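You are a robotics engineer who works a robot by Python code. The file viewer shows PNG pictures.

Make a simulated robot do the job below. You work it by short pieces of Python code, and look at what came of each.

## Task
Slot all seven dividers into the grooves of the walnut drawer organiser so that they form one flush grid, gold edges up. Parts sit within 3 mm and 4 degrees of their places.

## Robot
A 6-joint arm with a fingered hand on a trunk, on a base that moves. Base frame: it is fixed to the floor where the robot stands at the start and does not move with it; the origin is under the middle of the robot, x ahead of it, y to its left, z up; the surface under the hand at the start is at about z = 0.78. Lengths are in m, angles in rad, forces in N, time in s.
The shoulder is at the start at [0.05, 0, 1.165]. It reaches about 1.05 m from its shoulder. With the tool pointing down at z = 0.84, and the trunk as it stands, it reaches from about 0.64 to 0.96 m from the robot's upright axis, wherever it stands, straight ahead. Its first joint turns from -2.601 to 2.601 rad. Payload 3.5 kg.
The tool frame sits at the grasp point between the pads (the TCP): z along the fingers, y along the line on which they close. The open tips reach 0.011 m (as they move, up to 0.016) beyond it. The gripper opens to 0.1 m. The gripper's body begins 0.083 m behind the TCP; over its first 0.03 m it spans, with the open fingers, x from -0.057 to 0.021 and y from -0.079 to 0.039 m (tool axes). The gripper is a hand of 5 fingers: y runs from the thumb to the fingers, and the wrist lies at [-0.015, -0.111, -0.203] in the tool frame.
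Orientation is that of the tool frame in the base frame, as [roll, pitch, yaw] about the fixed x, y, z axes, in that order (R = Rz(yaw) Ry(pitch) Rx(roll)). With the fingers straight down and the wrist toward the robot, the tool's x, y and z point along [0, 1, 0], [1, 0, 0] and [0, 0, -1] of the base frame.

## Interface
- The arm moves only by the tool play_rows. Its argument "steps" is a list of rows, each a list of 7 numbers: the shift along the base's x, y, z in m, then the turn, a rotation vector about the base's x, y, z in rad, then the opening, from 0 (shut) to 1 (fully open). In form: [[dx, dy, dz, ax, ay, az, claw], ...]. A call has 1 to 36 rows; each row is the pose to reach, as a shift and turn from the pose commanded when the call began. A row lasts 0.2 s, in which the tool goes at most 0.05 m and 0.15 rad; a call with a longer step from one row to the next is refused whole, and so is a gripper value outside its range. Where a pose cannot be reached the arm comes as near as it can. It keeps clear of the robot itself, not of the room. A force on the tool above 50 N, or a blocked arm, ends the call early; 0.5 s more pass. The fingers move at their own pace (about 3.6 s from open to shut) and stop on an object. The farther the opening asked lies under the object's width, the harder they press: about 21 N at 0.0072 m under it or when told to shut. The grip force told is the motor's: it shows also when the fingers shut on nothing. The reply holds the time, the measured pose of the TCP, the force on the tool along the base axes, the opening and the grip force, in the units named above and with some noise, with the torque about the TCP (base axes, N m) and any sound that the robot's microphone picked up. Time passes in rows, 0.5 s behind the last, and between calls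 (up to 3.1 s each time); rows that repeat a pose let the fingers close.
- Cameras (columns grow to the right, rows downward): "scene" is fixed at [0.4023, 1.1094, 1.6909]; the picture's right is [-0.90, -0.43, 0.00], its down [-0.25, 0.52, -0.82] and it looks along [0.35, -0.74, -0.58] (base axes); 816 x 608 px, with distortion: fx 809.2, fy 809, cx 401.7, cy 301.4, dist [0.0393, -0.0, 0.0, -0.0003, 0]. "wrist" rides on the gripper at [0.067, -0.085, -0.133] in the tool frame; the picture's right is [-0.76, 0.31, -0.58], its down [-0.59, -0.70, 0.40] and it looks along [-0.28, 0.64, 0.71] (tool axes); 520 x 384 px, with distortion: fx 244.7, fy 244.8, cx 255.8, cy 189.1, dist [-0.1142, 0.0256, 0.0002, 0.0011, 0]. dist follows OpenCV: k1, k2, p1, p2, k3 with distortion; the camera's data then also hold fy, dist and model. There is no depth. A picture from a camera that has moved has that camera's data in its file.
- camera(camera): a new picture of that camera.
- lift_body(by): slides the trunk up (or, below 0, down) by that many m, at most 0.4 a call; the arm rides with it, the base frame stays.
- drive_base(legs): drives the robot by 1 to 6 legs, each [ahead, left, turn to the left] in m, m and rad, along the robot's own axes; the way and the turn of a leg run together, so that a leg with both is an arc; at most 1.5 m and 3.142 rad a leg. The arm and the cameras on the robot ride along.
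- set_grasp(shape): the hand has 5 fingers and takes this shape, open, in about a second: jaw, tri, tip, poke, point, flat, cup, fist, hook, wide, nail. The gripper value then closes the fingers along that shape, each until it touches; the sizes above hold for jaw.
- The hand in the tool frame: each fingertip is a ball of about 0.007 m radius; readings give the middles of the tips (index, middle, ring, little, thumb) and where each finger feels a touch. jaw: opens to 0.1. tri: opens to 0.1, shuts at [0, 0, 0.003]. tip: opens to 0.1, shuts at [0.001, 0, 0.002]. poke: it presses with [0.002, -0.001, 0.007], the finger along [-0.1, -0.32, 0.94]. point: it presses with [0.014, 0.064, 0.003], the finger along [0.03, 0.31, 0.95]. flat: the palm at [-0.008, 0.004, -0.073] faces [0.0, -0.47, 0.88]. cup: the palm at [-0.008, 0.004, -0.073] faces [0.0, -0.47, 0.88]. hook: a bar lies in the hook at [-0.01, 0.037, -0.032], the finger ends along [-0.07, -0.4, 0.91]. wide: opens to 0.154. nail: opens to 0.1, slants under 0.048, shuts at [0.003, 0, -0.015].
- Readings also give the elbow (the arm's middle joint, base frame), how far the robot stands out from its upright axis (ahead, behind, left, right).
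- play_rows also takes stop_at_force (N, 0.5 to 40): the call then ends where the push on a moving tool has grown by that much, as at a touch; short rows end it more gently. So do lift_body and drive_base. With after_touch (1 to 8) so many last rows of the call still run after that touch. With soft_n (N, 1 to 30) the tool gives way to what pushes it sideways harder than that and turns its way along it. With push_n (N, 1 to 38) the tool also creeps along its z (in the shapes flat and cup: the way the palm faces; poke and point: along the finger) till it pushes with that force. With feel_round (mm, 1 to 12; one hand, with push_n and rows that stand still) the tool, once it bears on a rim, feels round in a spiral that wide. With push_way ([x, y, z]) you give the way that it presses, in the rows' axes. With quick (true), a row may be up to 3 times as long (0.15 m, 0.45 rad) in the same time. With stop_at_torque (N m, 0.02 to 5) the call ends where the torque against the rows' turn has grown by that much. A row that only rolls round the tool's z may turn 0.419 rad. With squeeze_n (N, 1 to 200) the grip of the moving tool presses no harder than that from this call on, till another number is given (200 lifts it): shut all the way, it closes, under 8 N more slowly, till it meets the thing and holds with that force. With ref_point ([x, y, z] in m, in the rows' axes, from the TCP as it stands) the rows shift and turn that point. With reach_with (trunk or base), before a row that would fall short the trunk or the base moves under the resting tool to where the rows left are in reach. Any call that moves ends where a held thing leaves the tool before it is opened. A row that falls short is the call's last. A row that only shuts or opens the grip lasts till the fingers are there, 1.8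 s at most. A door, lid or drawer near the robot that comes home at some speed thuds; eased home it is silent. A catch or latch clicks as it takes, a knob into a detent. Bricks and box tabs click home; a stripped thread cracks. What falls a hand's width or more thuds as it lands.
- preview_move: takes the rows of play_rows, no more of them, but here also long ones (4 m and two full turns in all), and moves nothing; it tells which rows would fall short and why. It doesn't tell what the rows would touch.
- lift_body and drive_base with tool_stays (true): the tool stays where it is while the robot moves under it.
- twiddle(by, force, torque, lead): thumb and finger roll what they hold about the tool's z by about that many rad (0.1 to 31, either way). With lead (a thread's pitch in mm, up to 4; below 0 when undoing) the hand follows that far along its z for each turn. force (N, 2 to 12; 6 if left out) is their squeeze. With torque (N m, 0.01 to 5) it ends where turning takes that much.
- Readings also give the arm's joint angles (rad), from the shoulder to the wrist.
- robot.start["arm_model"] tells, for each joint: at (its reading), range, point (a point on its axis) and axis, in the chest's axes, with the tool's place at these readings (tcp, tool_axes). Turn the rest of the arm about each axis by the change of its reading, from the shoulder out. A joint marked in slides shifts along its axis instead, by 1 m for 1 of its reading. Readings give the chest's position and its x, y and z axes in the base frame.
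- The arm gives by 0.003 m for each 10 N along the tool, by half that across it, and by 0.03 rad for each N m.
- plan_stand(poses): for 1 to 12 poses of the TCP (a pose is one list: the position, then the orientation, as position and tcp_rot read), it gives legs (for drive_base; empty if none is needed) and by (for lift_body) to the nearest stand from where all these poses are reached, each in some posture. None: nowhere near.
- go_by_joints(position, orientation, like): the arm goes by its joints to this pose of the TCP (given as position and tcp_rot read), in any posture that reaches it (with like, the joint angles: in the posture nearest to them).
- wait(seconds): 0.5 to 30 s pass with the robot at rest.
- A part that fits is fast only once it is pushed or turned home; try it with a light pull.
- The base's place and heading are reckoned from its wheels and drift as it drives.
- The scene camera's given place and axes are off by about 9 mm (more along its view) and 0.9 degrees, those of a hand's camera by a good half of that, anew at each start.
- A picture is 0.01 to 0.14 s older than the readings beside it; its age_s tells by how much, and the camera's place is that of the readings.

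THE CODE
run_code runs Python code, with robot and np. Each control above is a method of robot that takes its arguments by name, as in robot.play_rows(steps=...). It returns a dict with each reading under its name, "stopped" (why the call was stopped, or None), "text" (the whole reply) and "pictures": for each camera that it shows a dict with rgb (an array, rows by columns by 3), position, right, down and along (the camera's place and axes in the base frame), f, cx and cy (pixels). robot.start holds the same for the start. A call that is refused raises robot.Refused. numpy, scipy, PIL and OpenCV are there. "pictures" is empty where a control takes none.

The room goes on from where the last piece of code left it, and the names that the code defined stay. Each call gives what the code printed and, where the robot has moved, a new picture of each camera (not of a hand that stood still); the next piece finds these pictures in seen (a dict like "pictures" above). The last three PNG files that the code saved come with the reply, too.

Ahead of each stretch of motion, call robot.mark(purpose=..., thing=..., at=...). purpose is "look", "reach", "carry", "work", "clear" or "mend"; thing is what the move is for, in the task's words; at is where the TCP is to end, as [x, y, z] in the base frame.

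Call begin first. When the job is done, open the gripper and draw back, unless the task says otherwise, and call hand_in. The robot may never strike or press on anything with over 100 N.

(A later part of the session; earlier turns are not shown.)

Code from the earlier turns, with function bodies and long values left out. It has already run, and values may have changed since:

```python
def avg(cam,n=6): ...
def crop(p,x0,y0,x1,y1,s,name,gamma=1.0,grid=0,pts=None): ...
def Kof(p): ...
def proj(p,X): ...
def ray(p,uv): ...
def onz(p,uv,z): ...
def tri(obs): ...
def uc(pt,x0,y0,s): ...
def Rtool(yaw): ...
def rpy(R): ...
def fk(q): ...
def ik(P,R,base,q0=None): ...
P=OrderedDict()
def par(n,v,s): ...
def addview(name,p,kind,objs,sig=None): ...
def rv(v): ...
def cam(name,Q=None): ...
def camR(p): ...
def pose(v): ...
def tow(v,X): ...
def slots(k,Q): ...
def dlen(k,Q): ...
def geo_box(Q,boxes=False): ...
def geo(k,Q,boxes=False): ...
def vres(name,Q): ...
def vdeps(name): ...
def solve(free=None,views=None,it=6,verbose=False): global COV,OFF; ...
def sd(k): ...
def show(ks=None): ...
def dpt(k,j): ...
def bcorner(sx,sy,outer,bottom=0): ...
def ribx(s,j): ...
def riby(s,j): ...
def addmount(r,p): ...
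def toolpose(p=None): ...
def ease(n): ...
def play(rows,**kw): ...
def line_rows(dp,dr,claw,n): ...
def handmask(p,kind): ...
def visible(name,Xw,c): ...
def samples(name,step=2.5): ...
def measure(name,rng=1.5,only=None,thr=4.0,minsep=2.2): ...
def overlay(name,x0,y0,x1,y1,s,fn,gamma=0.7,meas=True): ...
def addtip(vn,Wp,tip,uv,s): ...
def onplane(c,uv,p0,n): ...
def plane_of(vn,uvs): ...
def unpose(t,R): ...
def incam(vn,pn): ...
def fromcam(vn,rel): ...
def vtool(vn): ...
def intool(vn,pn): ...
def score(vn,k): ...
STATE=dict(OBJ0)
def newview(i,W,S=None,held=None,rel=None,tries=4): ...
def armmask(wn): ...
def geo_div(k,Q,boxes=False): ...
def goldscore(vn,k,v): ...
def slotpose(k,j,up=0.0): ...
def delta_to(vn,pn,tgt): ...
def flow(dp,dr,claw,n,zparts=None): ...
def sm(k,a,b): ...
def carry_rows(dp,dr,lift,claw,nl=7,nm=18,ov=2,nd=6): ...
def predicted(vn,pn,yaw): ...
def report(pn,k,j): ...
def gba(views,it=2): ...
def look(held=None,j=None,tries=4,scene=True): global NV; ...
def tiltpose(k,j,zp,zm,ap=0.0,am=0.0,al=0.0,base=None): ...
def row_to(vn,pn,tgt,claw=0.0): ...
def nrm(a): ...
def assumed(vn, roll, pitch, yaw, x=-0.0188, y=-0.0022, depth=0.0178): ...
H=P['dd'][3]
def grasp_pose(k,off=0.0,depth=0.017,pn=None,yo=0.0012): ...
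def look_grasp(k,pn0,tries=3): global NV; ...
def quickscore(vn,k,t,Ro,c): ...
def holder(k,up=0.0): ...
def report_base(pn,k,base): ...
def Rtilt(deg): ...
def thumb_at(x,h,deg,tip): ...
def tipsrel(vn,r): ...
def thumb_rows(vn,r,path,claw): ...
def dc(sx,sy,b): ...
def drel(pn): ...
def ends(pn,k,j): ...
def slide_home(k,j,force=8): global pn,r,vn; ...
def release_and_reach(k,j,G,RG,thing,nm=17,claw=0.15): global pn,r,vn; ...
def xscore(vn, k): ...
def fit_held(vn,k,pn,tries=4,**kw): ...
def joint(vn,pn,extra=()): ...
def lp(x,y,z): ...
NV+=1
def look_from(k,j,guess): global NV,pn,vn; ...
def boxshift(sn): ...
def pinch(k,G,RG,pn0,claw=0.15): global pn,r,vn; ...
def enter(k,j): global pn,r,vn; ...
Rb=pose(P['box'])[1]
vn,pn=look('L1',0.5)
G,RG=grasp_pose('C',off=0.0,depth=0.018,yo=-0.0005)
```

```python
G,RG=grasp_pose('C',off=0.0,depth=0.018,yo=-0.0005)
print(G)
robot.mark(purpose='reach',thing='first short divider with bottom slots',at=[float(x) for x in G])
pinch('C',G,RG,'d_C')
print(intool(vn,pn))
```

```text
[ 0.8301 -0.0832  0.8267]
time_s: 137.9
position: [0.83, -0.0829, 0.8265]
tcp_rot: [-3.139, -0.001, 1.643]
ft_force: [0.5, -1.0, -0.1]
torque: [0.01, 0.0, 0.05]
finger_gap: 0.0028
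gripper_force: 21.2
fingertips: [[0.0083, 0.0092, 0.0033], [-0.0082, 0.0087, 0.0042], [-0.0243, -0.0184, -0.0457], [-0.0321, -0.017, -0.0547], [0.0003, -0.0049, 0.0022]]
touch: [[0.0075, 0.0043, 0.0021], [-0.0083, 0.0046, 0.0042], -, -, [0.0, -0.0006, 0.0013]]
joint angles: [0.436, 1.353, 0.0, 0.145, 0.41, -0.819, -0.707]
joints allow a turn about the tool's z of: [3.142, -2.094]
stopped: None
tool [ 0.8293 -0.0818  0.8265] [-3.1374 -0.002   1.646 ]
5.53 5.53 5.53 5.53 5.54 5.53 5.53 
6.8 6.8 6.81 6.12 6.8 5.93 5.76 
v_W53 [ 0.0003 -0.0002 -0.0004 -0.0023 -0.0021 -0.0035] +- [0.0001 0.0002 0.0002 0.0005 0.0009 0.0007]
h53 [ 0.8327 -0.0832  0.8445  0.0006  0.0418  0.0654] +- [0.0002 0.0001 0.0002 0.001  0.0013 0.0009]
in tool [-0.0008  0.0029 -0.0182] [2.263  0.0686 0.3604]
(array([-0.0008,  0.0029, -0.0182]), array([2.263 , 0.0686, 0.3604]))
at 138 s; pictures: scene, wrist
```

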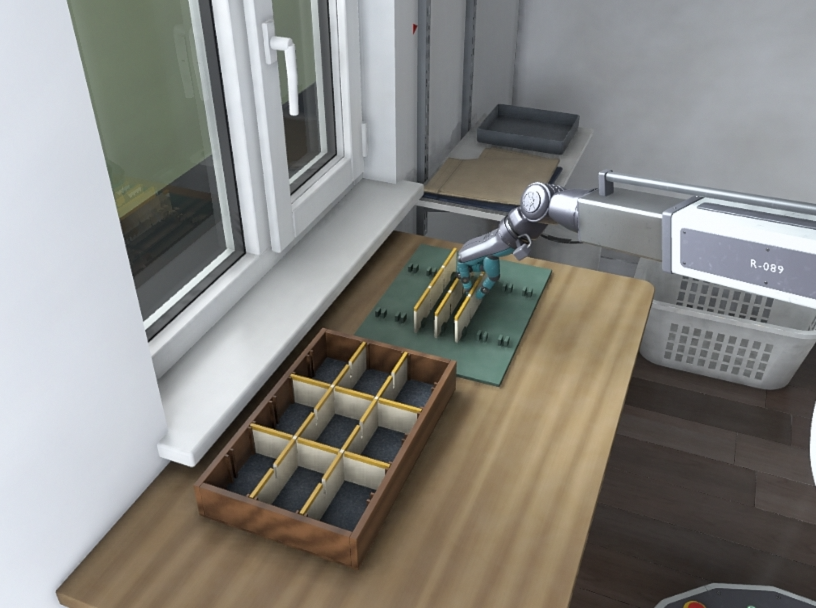

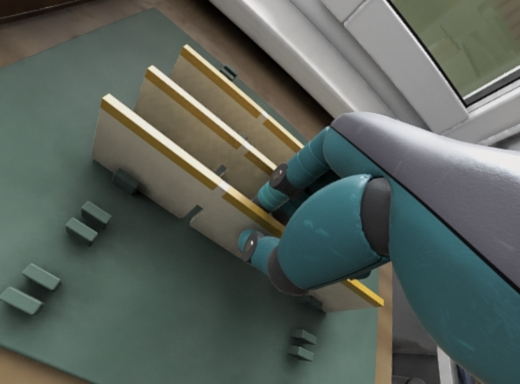

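```python
k,j='C',4
del STATE[k]
dp,dr,Tn=delta_to(vn,pn,slotpose(k,j,H+0.011))
print(dp,dr,Tn)
rows=carry_rows(dp,dr,0.082,0.0,nm=19)
a=np.diff(np.vstack([np.zeros(7),rows]),axis=0);print(np.linalg.norm(a[:,:3],axis=1).max(),np.linalg.norm(a[:,3:6],axis=1).max())
robot.mark(purpose='carry',thing='first short divider with bottom slots',at=[float(Tn[0]),float(Tn[1]),float(Tn[2]-H-0.011)])
r=play(rows,squeeze_n=13)
vn,pn=look(k,j)
print(intool(vn,pn))
```

```text
[0.0507 0.5491 0.0669] [ 0.036  -0.0313  1.5667] [0.8804 0.4666 0.8933]
0.04349674235675076 0.12362998380068738
time_s: 143.6
position: [0.8802, 0.4661, 0.8933]
tcp_rot: [3.103, -0.007, -3.079]
ft_force: [-1.0, -0.1, 0.0]
torque: [-0.03, 0.0, 0.02]
finger_gap: 0.0047
gripper_force: 13.2
fingertips: [[0.0076, 0.0098, 0.0034], [-0.0091, 0.0065, 0.0036], [-0.0229, -0.0199, -0.0538], [-0.0318, -0.0173, -0.0632], [-0.0001, -0.0067, 0.0013]]
touch: [[0.0087, 0.0057, 0.0029], [-0.0083, 0.002, 0.0024], -, -, [-0.0014, -0.001, 0.0019]]
joint angles: [-0.258, 1.475, 0.0, 0.286, 0.689, -1.377, -1.475]
joints allow a turn about the tool's z of: [3.142, -0.349]
stopped: None
tool [0.8804 0.4651 0.893 ] [ 3.1022 -0.0072 -3.0772]
1.51 3.46 3.42 3.45 2.29 3.55 3.63 5.11 
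6.53 6.53 6.53 5.78 5.56 5.35 5.38 
v_W54 [-0.0007  0.0013 -0.0001  0.0014 -0.0032 -0.003 ] +- [0.0001 0.0001 0.0001 0.0004 0.0005 0.0002]
h54 [ 0.8813  0.4678  0.911   0.0085 -0.002   1.4616] +- [0.0001 0.0001 0.0001 0.0008 0.0009 0.0006]
in tool [-0.0009  0.002  -0.0177] [2.1409 0.0579 9.7766]
bottom +end (across,along,up) mm [18.4 -1.4 11.3]  -end [-20.1   1.9   9.7]  top mid [-1.  -0.2 66.6]
(array([-0.0009,  0.002 , -0.0177]), array([2.1409, 0.0579, 9.7766]))
at 144 s; pictures: scene, wrist
```

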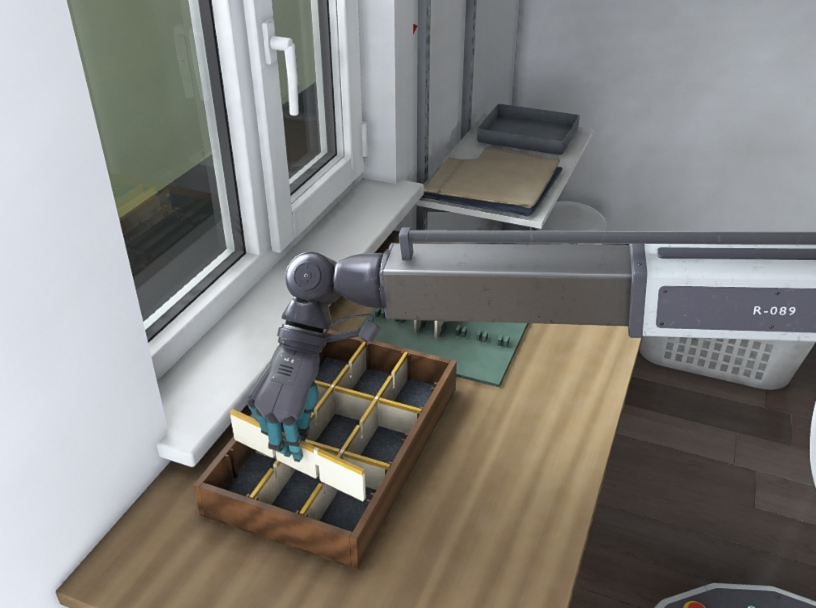

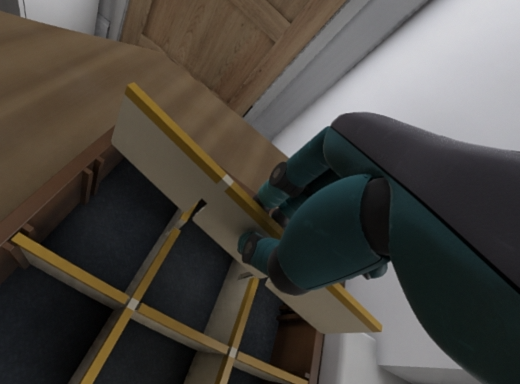

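```python
vn,pn=look(k,j)
overlay(vn,0,40,420,384,2.5,'ov.png')
```

```text
5.05 5.05 5.05 5.05 5.05 5.05 5.05 5.05 
6.44 6.42 6.44 5.71 5.48 5.31 5.35 
v_W55 [-0.0007  0.0013 -0.0001  0.0014 -0.0033 -0.003 ] +- [0.0001 0.0001 0.0001 0.0004 0.0005 0.0002]
h55 [ 0.8813  0.4678  0.911   0.0085 -0.0021  1.4616] +- [0.0001 0.0001 0.0001 0.0009 0.0009 0.0006]
in tool [-0.0009  0.002  -0.0177] [2.1395 0.0569 9.7767]
bottom +end (across,along,up) mm [18.4 -1.4 11.3]  -end [-20.2   1.9   9.7]  top mid [-1.  -0.2 66.6]
at 144 s; pictures: ov.png
```

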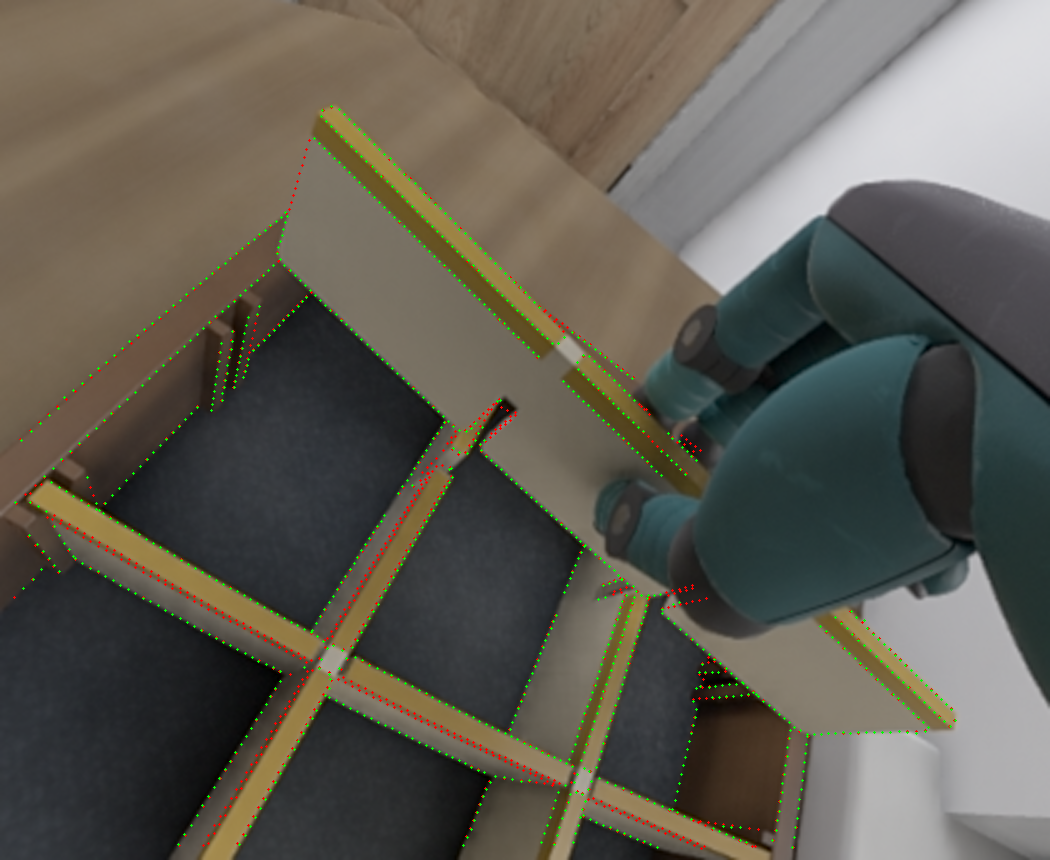

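```python
q=np.array(row_to(vn,pn,tiltpose(k,j,0.005,0.005)))
print(q)
r=play(line_rows(q[:3],q[3:6],0.0,5))
vn,pn=look(k,j)
```

```text
[ 0.0001  0.0009 -0.0055 -0.001  -0.0075  0.1708  0.    ]
time_s: 145.1
position: [0.882, 0.4662, 0.8876]
tcp_rot: [3.102, 0.005, -2.905]
ft_force: [-0.8, 0.4, -1.0]
torque: [-0.01, 0.02, 0.04]
finger_gap: 0.0047
gripper_force: 12.9
fingertips: [[0.0076, 0.0098, 0.0034], [-0.0091, 0.0065, 0.0036], [-0.0229, -0.0199, -0.0538], [-0.0318, -0.0173, -0.0632], [0.0009, -0.0063, 0.0028]]
touch: [[0.0092, 0.0049, 0.0032], [-0.0089, 0.0018, 0.003], -, -, [-0.002, -0.0011, 0.0031]]
joint angles: [-0.26, 1.471, 0.0, 0.307, 0.689, -1.475, -1.614]
joints allow a turn about the tool's z of: [3.316, -0.175]
stopped: None
tool [0.8816 0.4676 0.8871] [ 3.1027  0.0024 -2.9036]
5.48 5.48 5.48 5.48 5.48 5.48 5.48 5.48 
6.96 6.96 6.96 6.14 5.7 5.76 5.83 
v_W56 [-0.0015 -0.0001  0.0011  0.0001 -0.0032 -0.0041] +- [0.0001 0.0001 0.     0.0004 0.0004 0.0002]
h56 [ 0.8816  0.4687  0.9062 -0.0005 -0.0028  1.6409] +- [0.0001 0.0001 0.0001 0.0008 0.0008 0.0006]
in tool [-0.0011  0.0018 -0.0178] [2.0557 0.0958 9.3896]
bottom +end (across,along,up) mm [-1.  -0.6  5.5]  -end [ 0.9 -0.6  5.9]  top mid [-0.1 -0.5 61.8]
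at 145 s; pictures: scene, wrist
```

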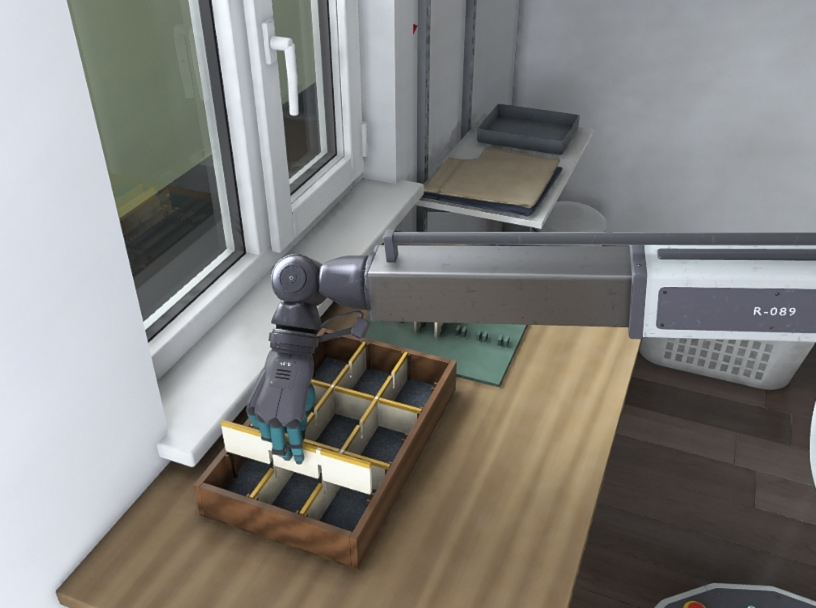

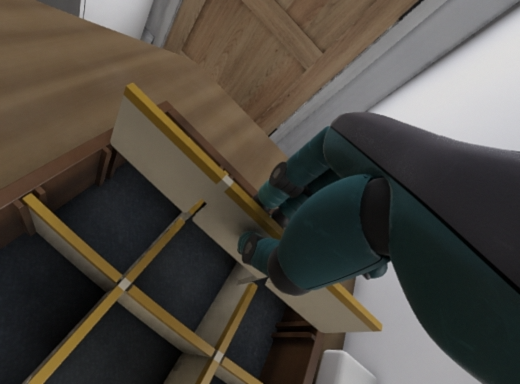

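```python
enter(k,j)
```

```text
time_s: 146.2
position: [0.8811, 0.4674, 0.8733]
tcp_rot: [3.103, 0.002, -2.912]
ft_force: [0.6, -0.3, -0.3]
torque: [-0.03, 0.02, -0.04]
finger_gap: 0.0047
gripper_force: 12.7
fingertips: [[0.0076, 0.0098, 0.0034], [-0.0091, 0.0065, 0.0036], [-0.0229, -0.0199, -0.0538], [-0.0318, -0.0173, -0.0632], [0.0009, -0.0063, 0.0028]]
touch: [[0.0097, 0.0057, 0.0027], [-0.0085, 0.0021, 0.0035], -, -, [-0.0007, -0.0007, 0.0029]]
joint angles: [-0.262, 1.454, 0.0, 0.307, 0.689, -1.456, -1.618]
joints allow a turn about the tool's z of: [3.316, -0.175]
stopped: None
tool [0.8816 0.4664 0.8735] [ 3.1049  0.0021 -2.915 ]
5.5 5.5 5.5 5.5 5.5 5.5 5.5 5.5 
6.93 6.93 6.93 5.67 5.81 5.8 5.95 
v_W57 [-0.0006  0.0013  0.0003  0.0009  0.0006 -0.0007] +- [0.0001 0.0001 0.     0.0003 0.0003 0.0002]
h57 [ 0.8817  0.4691  0.8918  0.0044 -0.0023  1.6331] +- [0.0001 0.0001 0.0001 0.0008 0.0008 0.0006]
in tool [-0.0011  0.0017 -0.0179] [2.0104 0.165  9.3738]
bottom +end (across,along,up) mm [ 0.2 -0.5 -8.3]  -end [ 0.4 -0.5 -9.1]  top mid [ 0.2 -0.7 47.4]
at 146 s; pictures: scene, wrist
```

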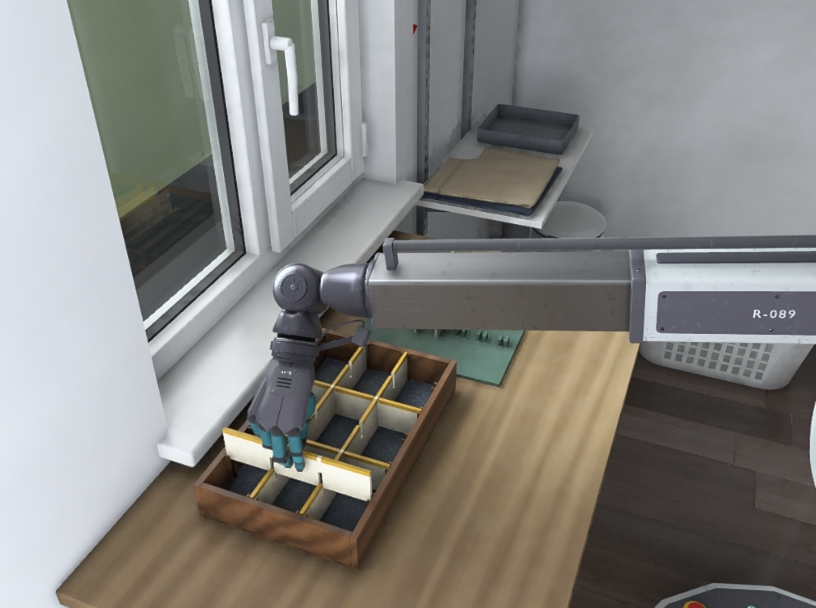

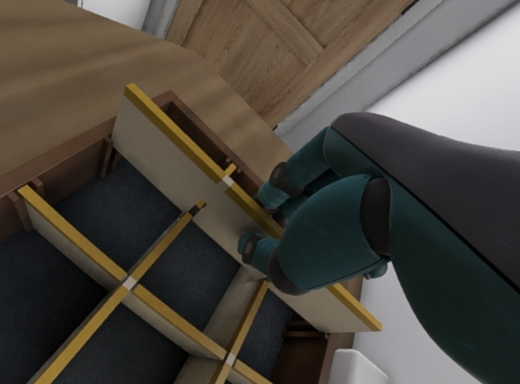

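```python
slide_home(k,j)
```

```text
time_s: 148.5
position: [0.8812, 0.4667, 0.8263]
tcp_rot: [3.103, 0.002, -2.916]
ft_force: [-0.5, 1.2, 2.5]
torque: [0.0, 0.01, -0.02]
finger_gap: 0.0033
gripper_force: 12.8
fingertips: [[0.0076, 0.0098, 0.0034], [-0.0064, 0.0073, 0.0042], [-0.0229, -0.0199, -0.0538], [-0.0318, -0.0173, -0.0632], [-0.0002, -0.0069, 0.0032]]
touch: [[0.0083, 0.0053, 0.0025], [-0.0056, 0.0016, 0.0032], -, -, [-0.001, -0.002, 0.003]]
joint angles: [-0.262, 1.395, 0.0, 0.312, 0.695, -1.408, -1.656]
joints allow a turn about the tool's z of: [3.142, -0.175]
stopped: None
tool [0.8811 0.4674 0.8268] [ 3.1037  0.0045 -2.9147]
5.36 5.33 5.36 5.33 5.36 5.36 5.35 5.33 
6.52 6.46 6.51 6.51 5.87 6.25 5.83 
v_W58 [-0.0007  0.0007  0.0005 -0.0018  0.0024 -0.0026] +- [0.     0.     0.     0.0002 0.0002 0.0001]
h58 [ 0.8809  0.468   0.8454  0.0031 -0.0043  1.6313] +- [0.0001 0.0002 0.0002 0.0015 0.0015 0.0012]
in tool [-0.0006  0.0008 -0.0184] [1.8473 0.0886 9.395 ]
bottom +end (across,along,up) mm [ -0.6   0.2 -54.9]  -end [ -0.8   0.2 -55.4]  top mid [-0.9  0.1  1. ]
at 148 s; pictures: scene, wrist
```

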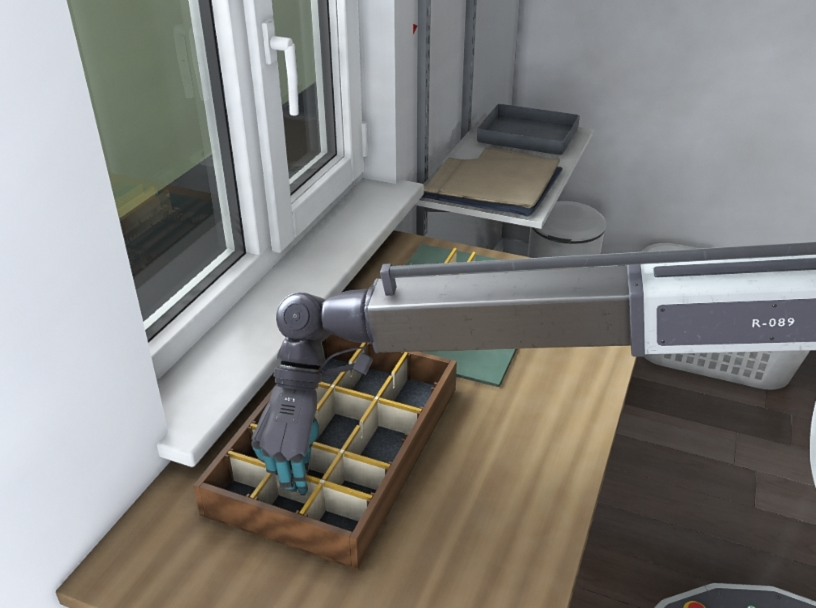

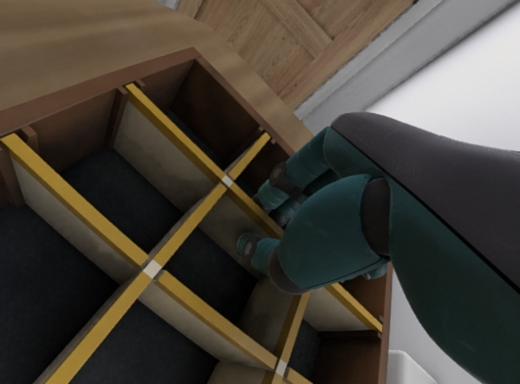

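```python
G,RG=grasp_pose('B',off=0.0,depth=0.018,yo=-0.0005)
hC=pn
release_and_reach(k,j,G,RG,'second short divider with bottom slots',nm=19)
print(P['p_C'],P[hC]);P['p_C']=P[hC].copy()
print(P['d_B'])
```

```text
time_s: 150.0
position: [0.8812, 0.4666, 0.826]
tcp_rot: [3.104, 0.002, -2.912]
ft_force: [0.7, 0.3, 0.4]
mean force: [-0.06, 0.19, 0.62]
torque: [0.03, -0.01, -0.02]
finger_gap: 0.0158
gripper_force: 0.1
fingertips: [[0.0097, 0.018, 0.0046], [-0.0082, 0.0151, 0.0034], [-0.0229, -0.0191, -0.0462], [-0.0329, -0.0176, -0.0525], [-0.0004, -0.0147, 0.0023]]
joint angles: [-0.262, 1.395, 0.0, 0.312, 0.695, -1.408, -1.656]
joints allow a turn about the tool's z of: [3.142, -0.175]
stopped: None
tool [0.8811 0.4672 0.8265] [ 3.1043  0.0046 -2.9137]
time_s: 155.4
position: [0.8702, -0.08, 0.8659]
tcp_rot: [3.141, 0.0, 1.647]
ft_force: [0.0, 0.7, -0.4]
torque: [0.0, -0.02, -0.01]
finger_gap: 0.014
gripper_force: 0.1
fingertips: [[0.0083, 0.0152, 0.0035], [-0.0091, 0.0154, 0.004], [-0.024, -0.0172, -0.0413], [-0.0331, -0.0156, -0.0485], [0.0004, -0.0164, 0.003]]
joint angles: [0.407, 1.421, 0.0, 0.171, 0.372, -0.867, -0.641]
joints allow a turn about the tool's z of: [2.618, -1.571]
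stopped: None
tool [ 0.8703 -0.0804  0.8653] [-3.1408  0.0006  1.6445]
v_W59 [-0.0006  0.0003 -0.0001 -0.0014 -0.0011 -0.0004] +- [0.0001 0.0001 0.0001 0.0004 0.0005 0.0003]
bottom +end (across,along,up) mm [ -0.2   0.6 -55.2]  -end [ -0.1   0.6 -55.1]  top mid [-0.1  0.6  1. ]
[0.8804 0.4688 0.8454 0.0003 0.0007 1.6328] [ 0.8809  0.468   0.8454  0.0031 -0.0043  1.6313]
[ 0.8706 -0.0804  0.8443 -0.0003  0.0006  0.07  ]
at 155 s; pictures: scene, wrist
```

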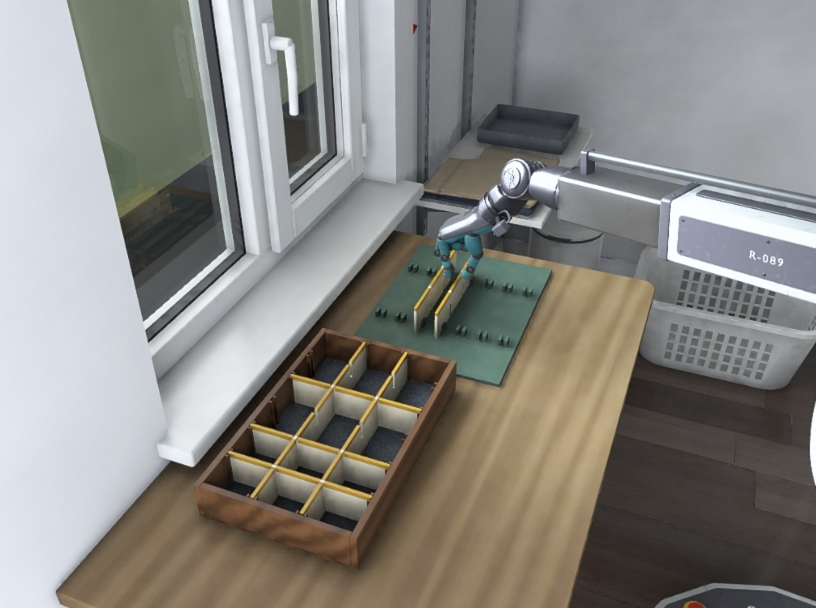

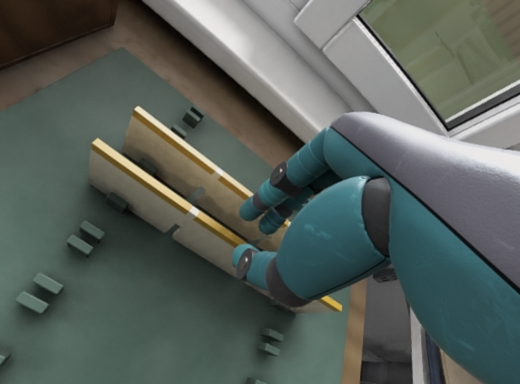

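```python
G,RG=grasp_pose('B',off=0.0,depth=0.018,yo=-0.0005)
pinch('B',G,RG,'d_B')
```

```text
time_s: 158.4
position: [0.8699, -0.0795, 0.8258]
tcp_rot: [3.141, 0.0, 1.647]
ft_force: [0.9, -0.6, 0.1]
torque: [-0.02, 0.02, 0.01]
finger_gap: 0.0
gripper_force: 21.0
fingertips: [[0.007, 0.0074, 0.0017], [-0.0089, 0.0072, 0.004], [-0.0223, -0.0174, -0.047], [-0.0307, -0.0173, -0.0563], [-0.0008, -0.007, 0.0032]]
touch: [[0.0066, 0.0019, 0.0021], [-0.0089, 0.0017, 0.0043], -, -, [-0.0012, -0.0033, 0.0033]]
joint angles: [0.407, 1.363, 0.0, 0.178, 0.391, -0.813, -0.67]
joints allow a turn about the tool's z of: [2.618, -1.571]
stopped: None
tool [ 0.8696 -0.0797  0.8258] [3.1415 0.0013 1.6454]
5.57 5.57 5.57 5.57 3.99 5.57 5.57 
6.86 6.09 6.84 6.13 6.86 5.75 5.87 
v_W60 [ 0.0003 -0.0008  0.0003 -0.0003 -0.0005 -0.0008] +- [0.0003 0.0002 0.0002 0.0006 0.0016 0.0009]
h60 [ 0.8692 -0.0815  0.8447 -0.001  -0.0284  0.0695] +- [0.0002 0.0001 0.0002 0.001  0.0018 0.001 ]
in tool [-0.0008 -0.0008 -0.0185] [-1.598   0.0345  0.2495]
at 158 s; pictures: scene, wrist
```

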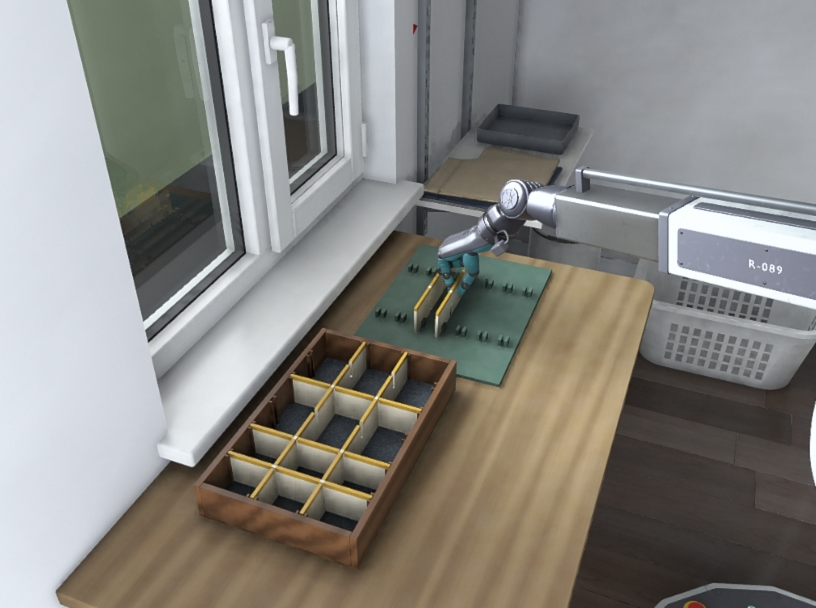

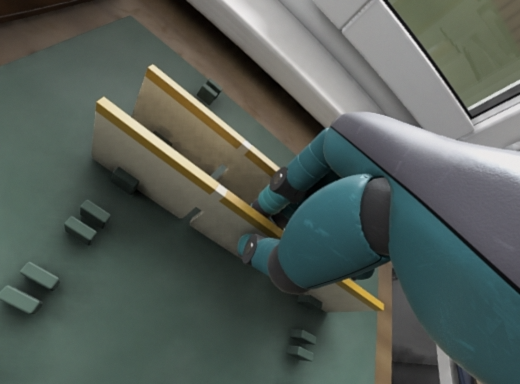

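```python
k,j='B',2
del STATE[k]
dp,dr,Tn=delta_to(vn,pn,slotpose(k,j,H+0.011))
print(dp,dr,Tn)
rows=carry_rows(dp,dr,0.082,0.0,nm=18)
robot.mark(purpose='carry',thing='second short divider with bottom slots',at=[float(Tn[0]),float(Tn[1]),float(Tn[2]-H-0.011)])
r=play(rows,squeeze_n=13)
vn,pn=look(k,j)
```

```text
[0.0179 0.4259 0.0667] [-0.0213  0.0215  1.5628] [0.8879 0.3452 0.8928]
time_s: 164.0
position: [0.8881, 0.3445, 0.8923]
tcp_rot: [-3.111, 0.0, -3.084]
ft_force: [0.3, 0.2, -1.2]
torque: [0.0, 0.02, 0.04]
finger_gap: 0.0
gripper_force: 12.9
fingertips: [[0.0077, 0.0067, 0.002], [-0.0067, 0.0054, 0.0031], [-0.0235, -0.02, -0.0543], [-0.0319, -0.0171, -0.0625], [0.0001, -0.0079, 0.004]]
touch: [[0.0087, 0.0022, 0.0023], [-0.0063, 0.001, 0.0025], -, -, [-0.0001, -0.0033, 0.0026]]
joint angles: [-0.119, 1.484, 0.0, 0.269, 0.618, -1.463, -1.571]
joints allow a turn about the tool's z of: [3.491, -0.524]
stopped: None
tool [0.8868 0.3455 0.8931] [-3.1096  0.0013 -3.082 ]
1.91 4.82 4.82 4.82 4.82 4.82 4.82 4.82 
6.22 6.22 6.22 5.48 6.22 5.02 5.07 
v_W61 [ 0.0008 -0.0003 -0.0004  0.001   0.0001 -0.0011] +- [0.0001 0.0001 0.     0.0002 0.0004 0.0002]
h61 [ 0.8872  0.3442  0.9106  0.015  -0.0128  1.5553] +- [0.0001 0.0001 0.0001 0.0008 0.0007 0.0005]
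in tool [ 0.0004 -0.0016 -0.0177] [-2.5352  0.9701  4.2237]
bottom +end (across,along,up) mm [ 8.8  1.9 11.8]  -end [-8.7  2.6  8.6]  top mid [-0.7  1.5 66.3]
at 164 s; pictures: scene, wrist
```

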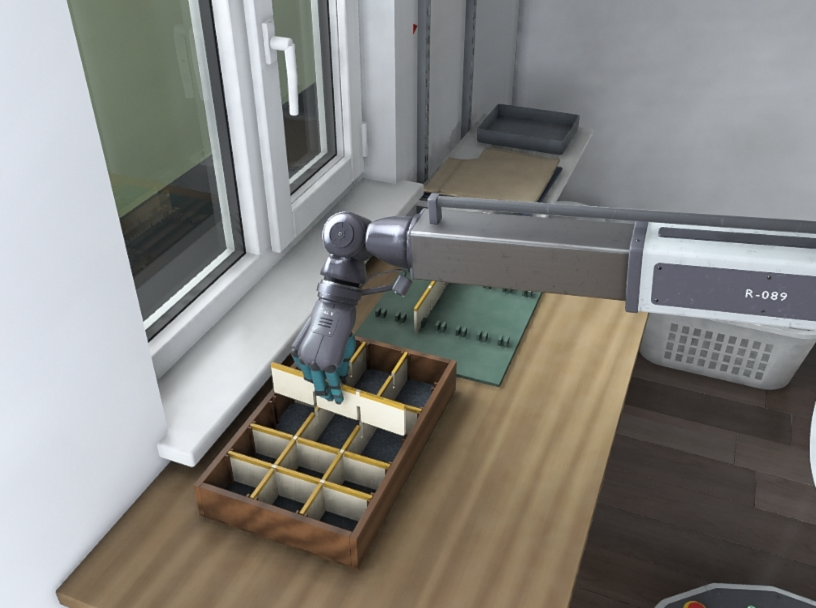

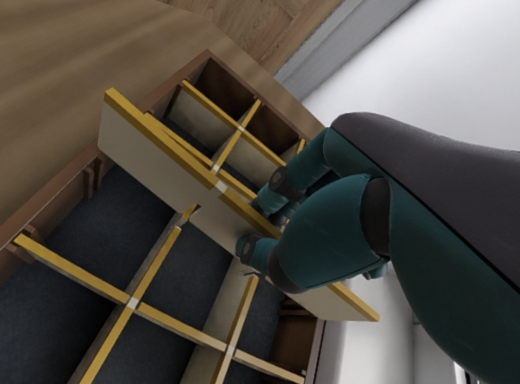

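```python
q=np.array(row_to(vn,pn,tiltpose(k,j,0.004,0.004)))
print(q)
r=play(line_rows(q[:3],q[3:6],0.0,4))
vn,pn=look(k,j)
```

```text
[ 0.0017  0.0006 -0.0062 -0.0113 -0.0143  0.0771  0.    ]
time_s: 165.1
position: [0.8918, 0.346, 0.8855]
tcp_rot: [-3.099, 0.01, -3.002]
ft_force: [0.2, -1.3, -0.7]
torque: [0.02, 0.0, 0.04]
finger_gap: 0.0
gripper_force: 12.9
fingertips: [[0.0077, 0.0067, 0.002], [-0.0079, 0.006, 0.0036], [-0.0235, -0.02, -0.0543], [-0.0319, -0.0171, -0.0625], [0.0001, -0.0079, 0.004]]
touch: [[0.0096, 0.0036, 0.0024], [-0.0068, 0.0007, 0.0042], -, -, [-0.0003, -0.0032, 0.0026]]
joint angles: [-0.122, 1.478, 0.0, 0.279, 0.607, -1.494, -1.642]
joints allow a turn about the tool's z of: [3.665, -0.524]
stopped: None
tool [0.8906 0.3452 0.8864] [-3.1002  0.0104 -3.0024]
5.27 5.27 5.27 5.27 5.27 5.27 5.27 5.27 
6.87 6.23 6.87 5.85 6.87 5.45 5.49 
v_W62 [-0.0007 -0.0001  0.0004  0.0011 -0.0004  0.0002] +- [0.0001 0.     0.     0.0002 0.0004 0.0002]
h62 [ 0.8895  0.3444  0.9048  0.004  -0.0023  1.6302] +- [0.0001 0.0001 0.0001 0.0008 0.0007 0.0005]
in tool [ 0.0004 -0.0015 -0.0177] [-2.4231  0.9378  4.5693]
bottom +end (across,along,up) mm [-0.3 -0.6  4.7]  -end [-0.8 -0.6  4.1]  top mid [-0.6 -0.8 60.5]
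at 165 s; pictures: scene, wrist
```

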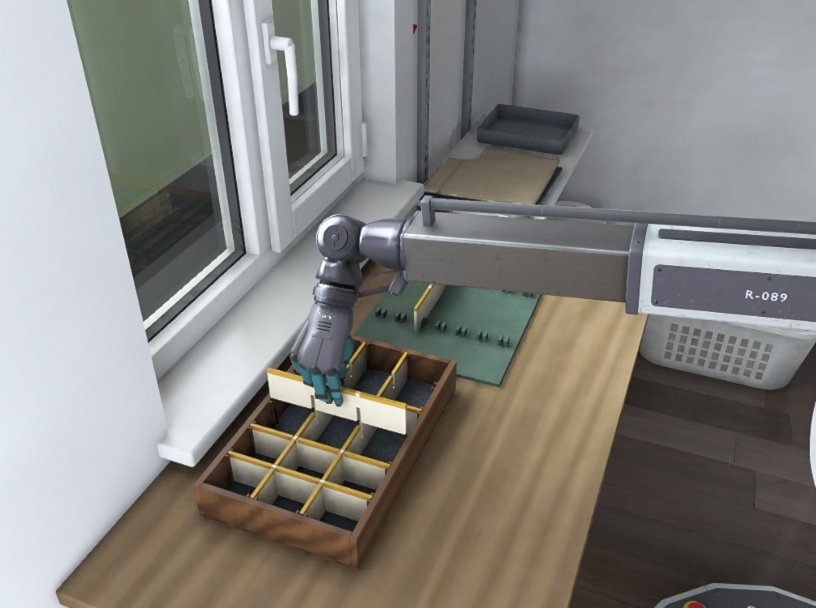

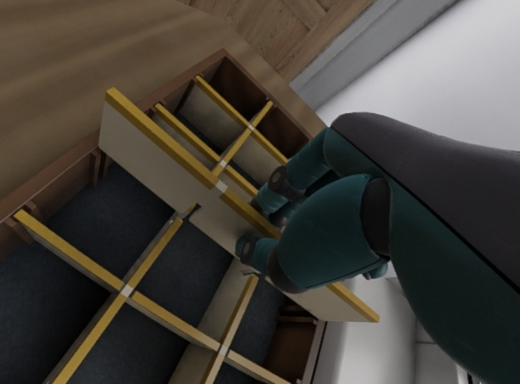

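```python
enter(k,j)
slide_home(k,j)
```

```text
time_s: 166.1
position: [0.889, 0.3455, 0.8738]
tcp_rot: [-3.099, 0.009, -3.002]
ft_force: [-0.2, 0.3, 0.1]
torque: [-0.01, -0.01, -0.02]
finger_gap: 0.0
gripper_force: 12.8
fingertips: [[0.0077, 0.0067, 0.002], [-0.0079, 0.006, 0.0036], [-0.0235, -0.02, -0.0543], [-0.0319, -0.0171, -0.0625], [0.0001, -0.0079, 0.004]]
touch: [[0.01, 0.0029, 0.0019], [-0.0077, 0.0011, 0.0041], -, -, [0.0001, -0.0028, 0.0028]]
joint angles: [-0.124, 1.461, 0.0, 0.279, 0.607, -1.482, -1.649]
joints allow a turn about the tool's z of: [3.665, -0.524]
stopped: None
tool [0.8891 0.346  0.8741] [-3.1001  0.0089 -3.0014]
5.3 5.3 5.3 5.3 5.3 5.3 5.3 5.3 
6.79 6.79 6.79 5.92 6.34 5.5 5.79 
v_W63 [-0.0002  0.0002  0.0001  0.0011  0.0005 -0.0008] +- [0.0001 0.     0.     0.0002 0.0004 0.0002]
h63 [ 0.8887  0.3454  0.8921  0.0001 -0.0026  1.626 ] +- [0.0001 0.0001 0.0001 0.0009 0.0007 0.0005]
in tool [ 0.0002 -0.0015 -0.0178] [-2.4414  0.5858  4.8122]
bottom +end (across,along,up) mm [ 1.3 -0.1 -8.4]  -end [-0.2 -0.1 -8.2]  top mid [ 0.5 -0.  47.9]
time_s: 168.6
position: [0.8897, 0.3458, 0.8272]
tcp_rot: [-3.091, 0.011, -2.994]
ft_force: [0.1, -0.1, -0.5]
torque: [-0.01, 0.03, 0.02]
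finger_gap: 0.0
gripper_force: 12.7
fingertips: [[0.0077, 0.0067, 0.002], [-0.0079, 0.006, 0.0036], [-0.0235, -0.02, -0.0543], [-0.0319, -0.0171, -0.0625], [0.0001, -0.0079, 0.004]]
touch: [[0.0095, 0.0034, 0.002], [-0.0083, 0.0003, 0.0039], -, -, [-0.0001, -0.0027, 0.0029]]
joint angles: [-0.126, 1.4, 0.0, 0.286, 0.602, -1.431, -1.689]
joints allow a turn about the tool's z of: [3.491, -0.524]
stopped: None
tool [0.8894 0.3457 0.8275] [-3.0919  0.0125 -2.9932]
5.32 5.32 5.32 5.32 5.29 5.32 5.32 5.32 
6.52 6.52 6.4 6.28 5.8 6.1 6.09 
v_W64 [ 0.      0.0003 -0.0007 -0.0005  0.0029  0.0011] +- [0.     0.     0.     0.0002 0.0002 0.0001]
h64 [ 0.8887  0.3447  0.8453  0.0054 -0.0041  1.6343] +- [0.0001 0.0002 0.0002 0.0017 0.0014 0.0011]
in tool [ 0.0003 -0.0021 -0.0186] [-3.0786  0.9711  4.9025]
bottom +end (across,along,up) mm [ -0.4   0.2 -54.6]  -end [  0.1   0.2 -55.6]  top mid [-0.3 -0.   1.1]
at 169 s; pictures: scene, wrist
```

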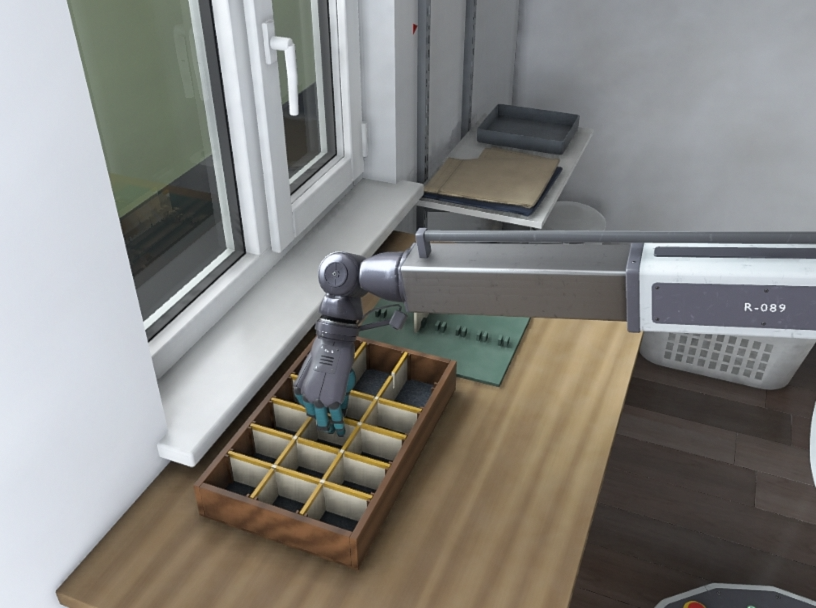

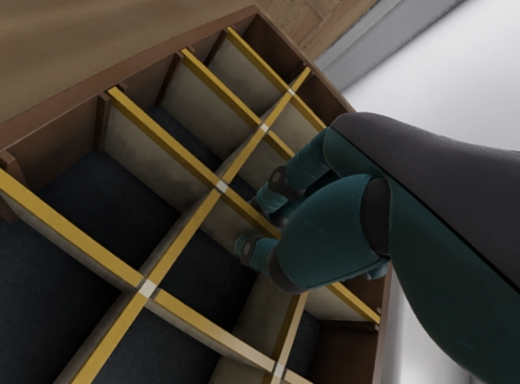

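```python
G,RG=grasp_pose('E',off=0.0,depth=0.018,pn='a_E',yo=-0.0005)
print(P['a_E'],G)
hB=pn
release_and_reach(k,j,G,RG,'last short divider with bottom slots',nm=18)
print(P['p_B'],P[hB])
print(P['a_E'])
overlay(vn,0,40,420,384,2.5,'ov.png')
```

```text
[ 0.911  -0.0783  0.8444 -0.0001  0.0026  0.0704] [ 0.9105 -0.0783  0.8264]
time_s: 170.1
position: [0.888, 0.3451, 0.8253]
tcp_rot: [-3.091, 0.013, -2.994]
ft_force: [0.5, 0.2, 0.4]
mean force: [-0.13, 0.09, 0.21]
torque: [-0.02, 0.02, -0.01]
finger_gap: 0.0155
gripper_force: 0.1
fingertips: [[0.0083, 0.0144, 0.0042], [-0.0084, 0.0149, 0.0043], [-0.0246, -0.0166, -0.0425], [-0.0325, -0.0172, -0.0537], [-0.0003, -0.0161, 0.0029]]
joint angles: [-0.126, 1.4, 0.0, 0.286, 0.602, -1.431, -1.689]
joints allow a turn about the tool's z of: [3.491, -0.524]
stopped: None
tool [0.8886 0.3452 0.8273] [-3.0916  0.0111 -2.9938]
time_s: 175.3
position: [0.9104, -0.0789, 0.8651]
tcp_rot: [3.135, 0.004, 1.644]
ft_force: [0.6, 0.3, 0.1]
torque: [0.02, -0.01, -0.01]
finger_gap: 0.0155
gripper_force: 0.1
fingertips: [[0.0084, 0.0135, 0.0045], [-0.0093, 0.0155, 0.0046], [-0.0242, -0.0161, -0.0396], [-0.0332, -0.0161, -0.049], [-0.0003, -0.0161, 0.0029]]
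joint angles: [0.382, 1.429, 0.0, 0.208, 0.354, -0.859, -0.606]
joints allow a turn about the tool's z of: [2.269, -1.222]
stopped: None
tool [ 0.9111 -0.0784  0.8654] [3.1355 0.0024 1.6428]
v_W65 [ 0.0004 -0.0012  0.0008  0.0001  0.0028  0.0007] +- [0.0001 0.0002 0.0001 0.0006 0.0007 0.0003]
bottom +end (across,along,up) mm [ -0.2   0.8 -55.5]  -end [ -0.5   0.8 -55.4]  top mid [-0.2  0.8  0.7]
[0.8878 0.3448 0.8449 0.0005 0.0007 1.6312] [ 0.8887  0.3447  0.8453  0.0054 -0.0041  1.6343]
[ 0.911  -0.0783  0.8444 -0.0001  0.0026  0.0704]
at 175 s; pictures: scene, wrist, ov.png
```

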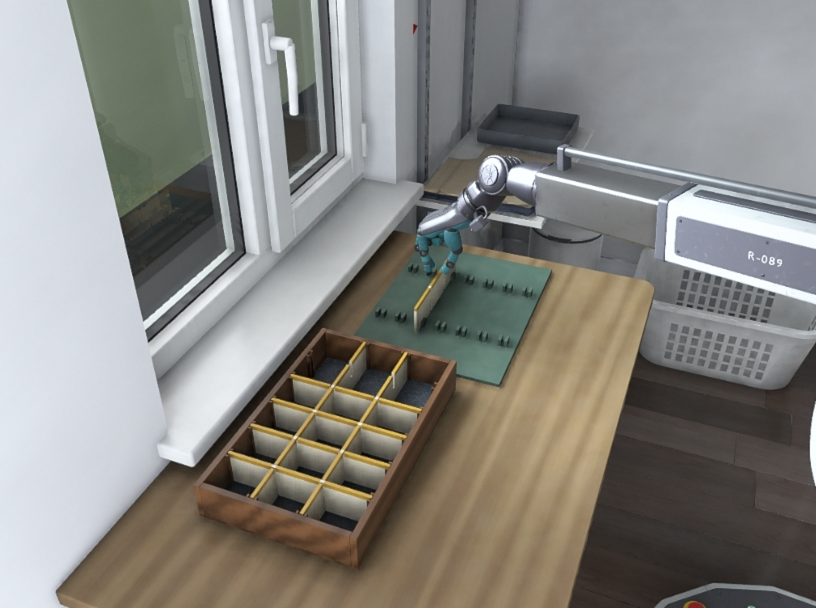

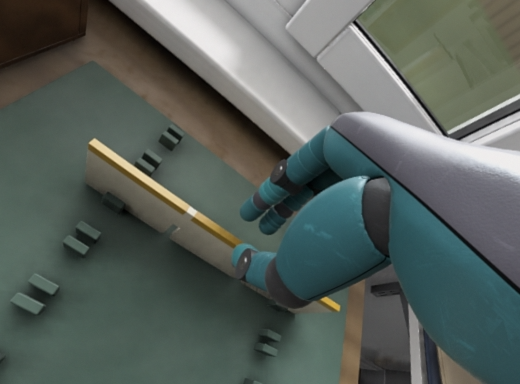

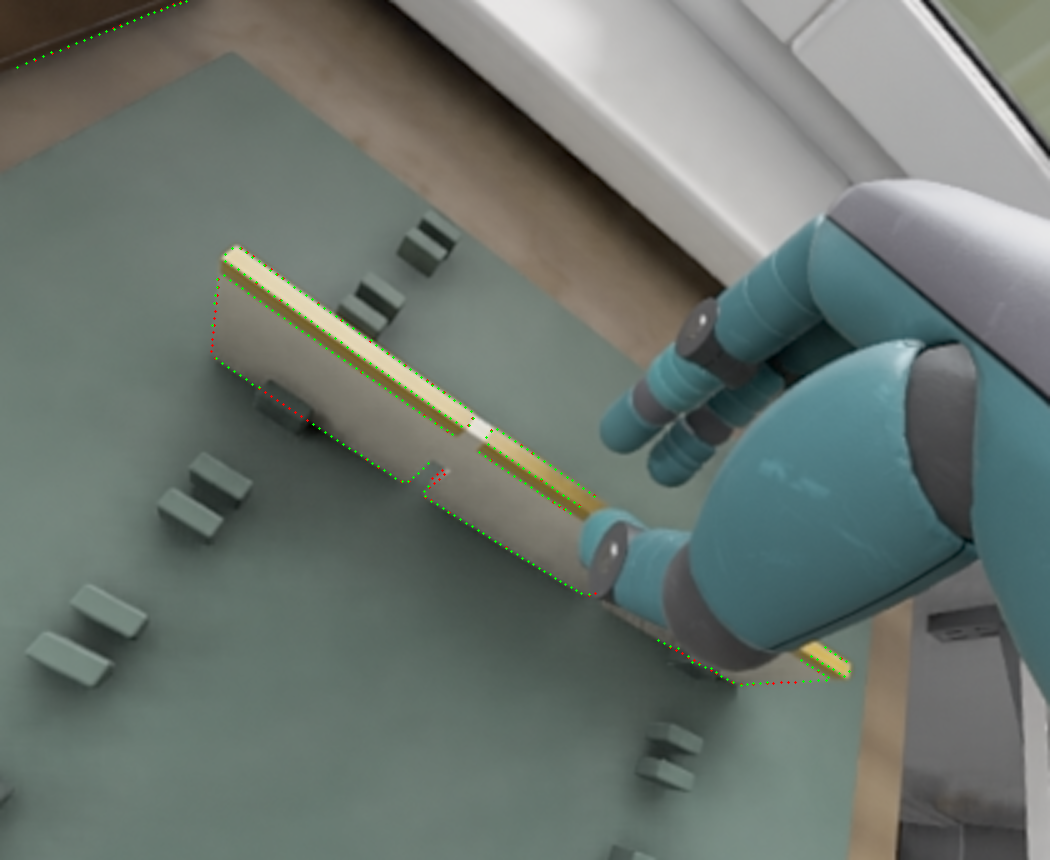

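```python
P['p_B']=0.5*(P['p_B']+P[hB]);P['p_B'][3:5]=0
pinch('E',G,RG,'a_E')
```

```text
time_s: 178.7
position: [0.911, -0.0783, 0.8253]
tcp_rot: [3.135, 0.002, 1.646]
ft_force: [1.2, 0.7, 0.2]
torque: [0.01, -0.05, 0.05]
finger_gap: 0.0056
gripper_force: 21.0
fingertips: [[0.008, 0.0072, 0.002], [-0.0093, 0.0068, 0.0038], [-0.0239, -0.0188, -0.0459], [-0.0327, -0.0172, -0.0561], [0.0, -0.0057, 0.0005]]
touch: [[0.0082, 0.0029, 0.0014], [-0.0097, 0.0029, 0.0048], -, -, [-0.0002, -0.0019, 0.0022]]
joint angles: [0.38, 1.372, 0.0, 0.213, 0.374, -0.805, -0.635]
joints allow a turn about the tool's z of: [2.269, -1.222]
stopped: None
tool [ 0.9108 -0.0766  0.8266] [3.1331 0.0025 1.6445]
5.38 5.38 5.38 5.38 3.81 5.38 5.38 
6.43 6.42 6.44 5.87 6.43 5.58 5.47 
v_W66 [ 0.     -0.0005 -0.0005 -0.0011  0.0005 -0.0005] +- [0.0008 0.0006 0.0007 0.0017 0.0018 0.0018]
h66 [ 0.9125 -0.0786  0.8451  0.0056  0.0327  0.0666] +- [0.0008 0.0006 0.0007 0.002  0.002  0.0019]
in tool [-0.0016  0.0018 -0.0189] [2.3249 0.5281 0.3757]
at 179 s; pictures: scene, wrist
```

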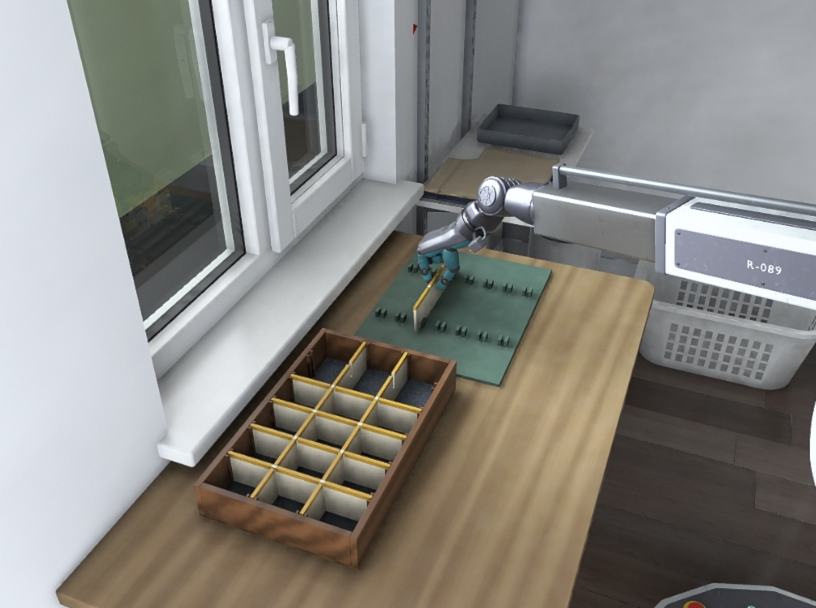

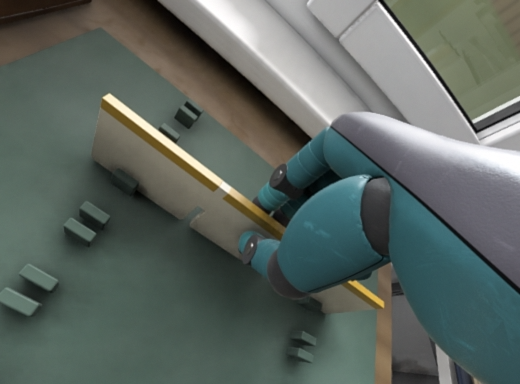

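```python
k,j='E',0
del STATE[k]
dp,dr,Tn=delta_to(vn,pn,slotpose(k,j,H+0.012))
print(dp,dr,Tn)
rows=carry_rows(dp,dr,0.082,0.0,nm=18)
robot.mark(purpose='carry',thing='last short divider with bottom slots',at=[float(Tn[0]),float(Tn[1]),float(Tn[2]-H-0.012)])
r=play(rows,squeeze_n=13)
vn,pn=look(k,j)
```

```text
[-0.0158  0.2972  0.0671] [ 0.0249 -0.0287  1.5656] [0.895  0.22   0.8932]
time_s: 183.9
position: [0.8946, 0.2201, 0.8937]
tcp_rot: [3.109, 0.009, -3.081]
ft_force: [-0.1, -0.5, -0.6]
torque: [-0.01, -0.01, 0.03]
finger_gap: 0.0041
gripper_force: 13.3
fingertips: [[0.0074, 0.0095, 0.0029], [-0.0099, 0.0058, 0.0034], [-0.0232, -0.0191, -0.0553], [-0.0318, -0.0171, -0.0626], [-0.0004, -0.0077, 0.0017]]
touch: [[0.0083, 0.004, 0.0016], [-0.009, 0.0008, 0.0039], -, -, [-0.0008, -0.0018, 0.0017]]
joint angles: [0.066, 1.475, 0.0, 0.272, 0.674, -1.566, -1.731]
joints allow a turn about the tool's z of: [4.014, -0.698]
stopped: None
tool [0.8942 0.2194 0.8942] [ 3.1079  0.0093 -3.0799]
1.77 5.26 5.29 5.27 5.29 5.29 5.29 5.29 
6.81 6.81 6.81 5.62 5.75 5.63 5.54 
v_W67 [-0.0009 -0.0001 -0.0015  0.0037 -0.0009 -0.0027] +- [0.0001 0.     0.0001 0.0002 0.0004 0.0002]
h67 [ 0.8948  0.2203  0.9117 -0.031   0.0141  1.4791] +- [0.0001 0.0001 0.0001 0.0008 0.0008 0.0005]
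in tool [-0.0014  0.0013 -0.0185] [ 3.1206 -1.2814  8.6058]
bottom +end (across,along,up) mm [15.4 -1.4  7.9]  -end [-19.2   1.3  15.1]  top mid [-0.8  1.6 67.6]
at 184 s; pictures: scene, wrist
```

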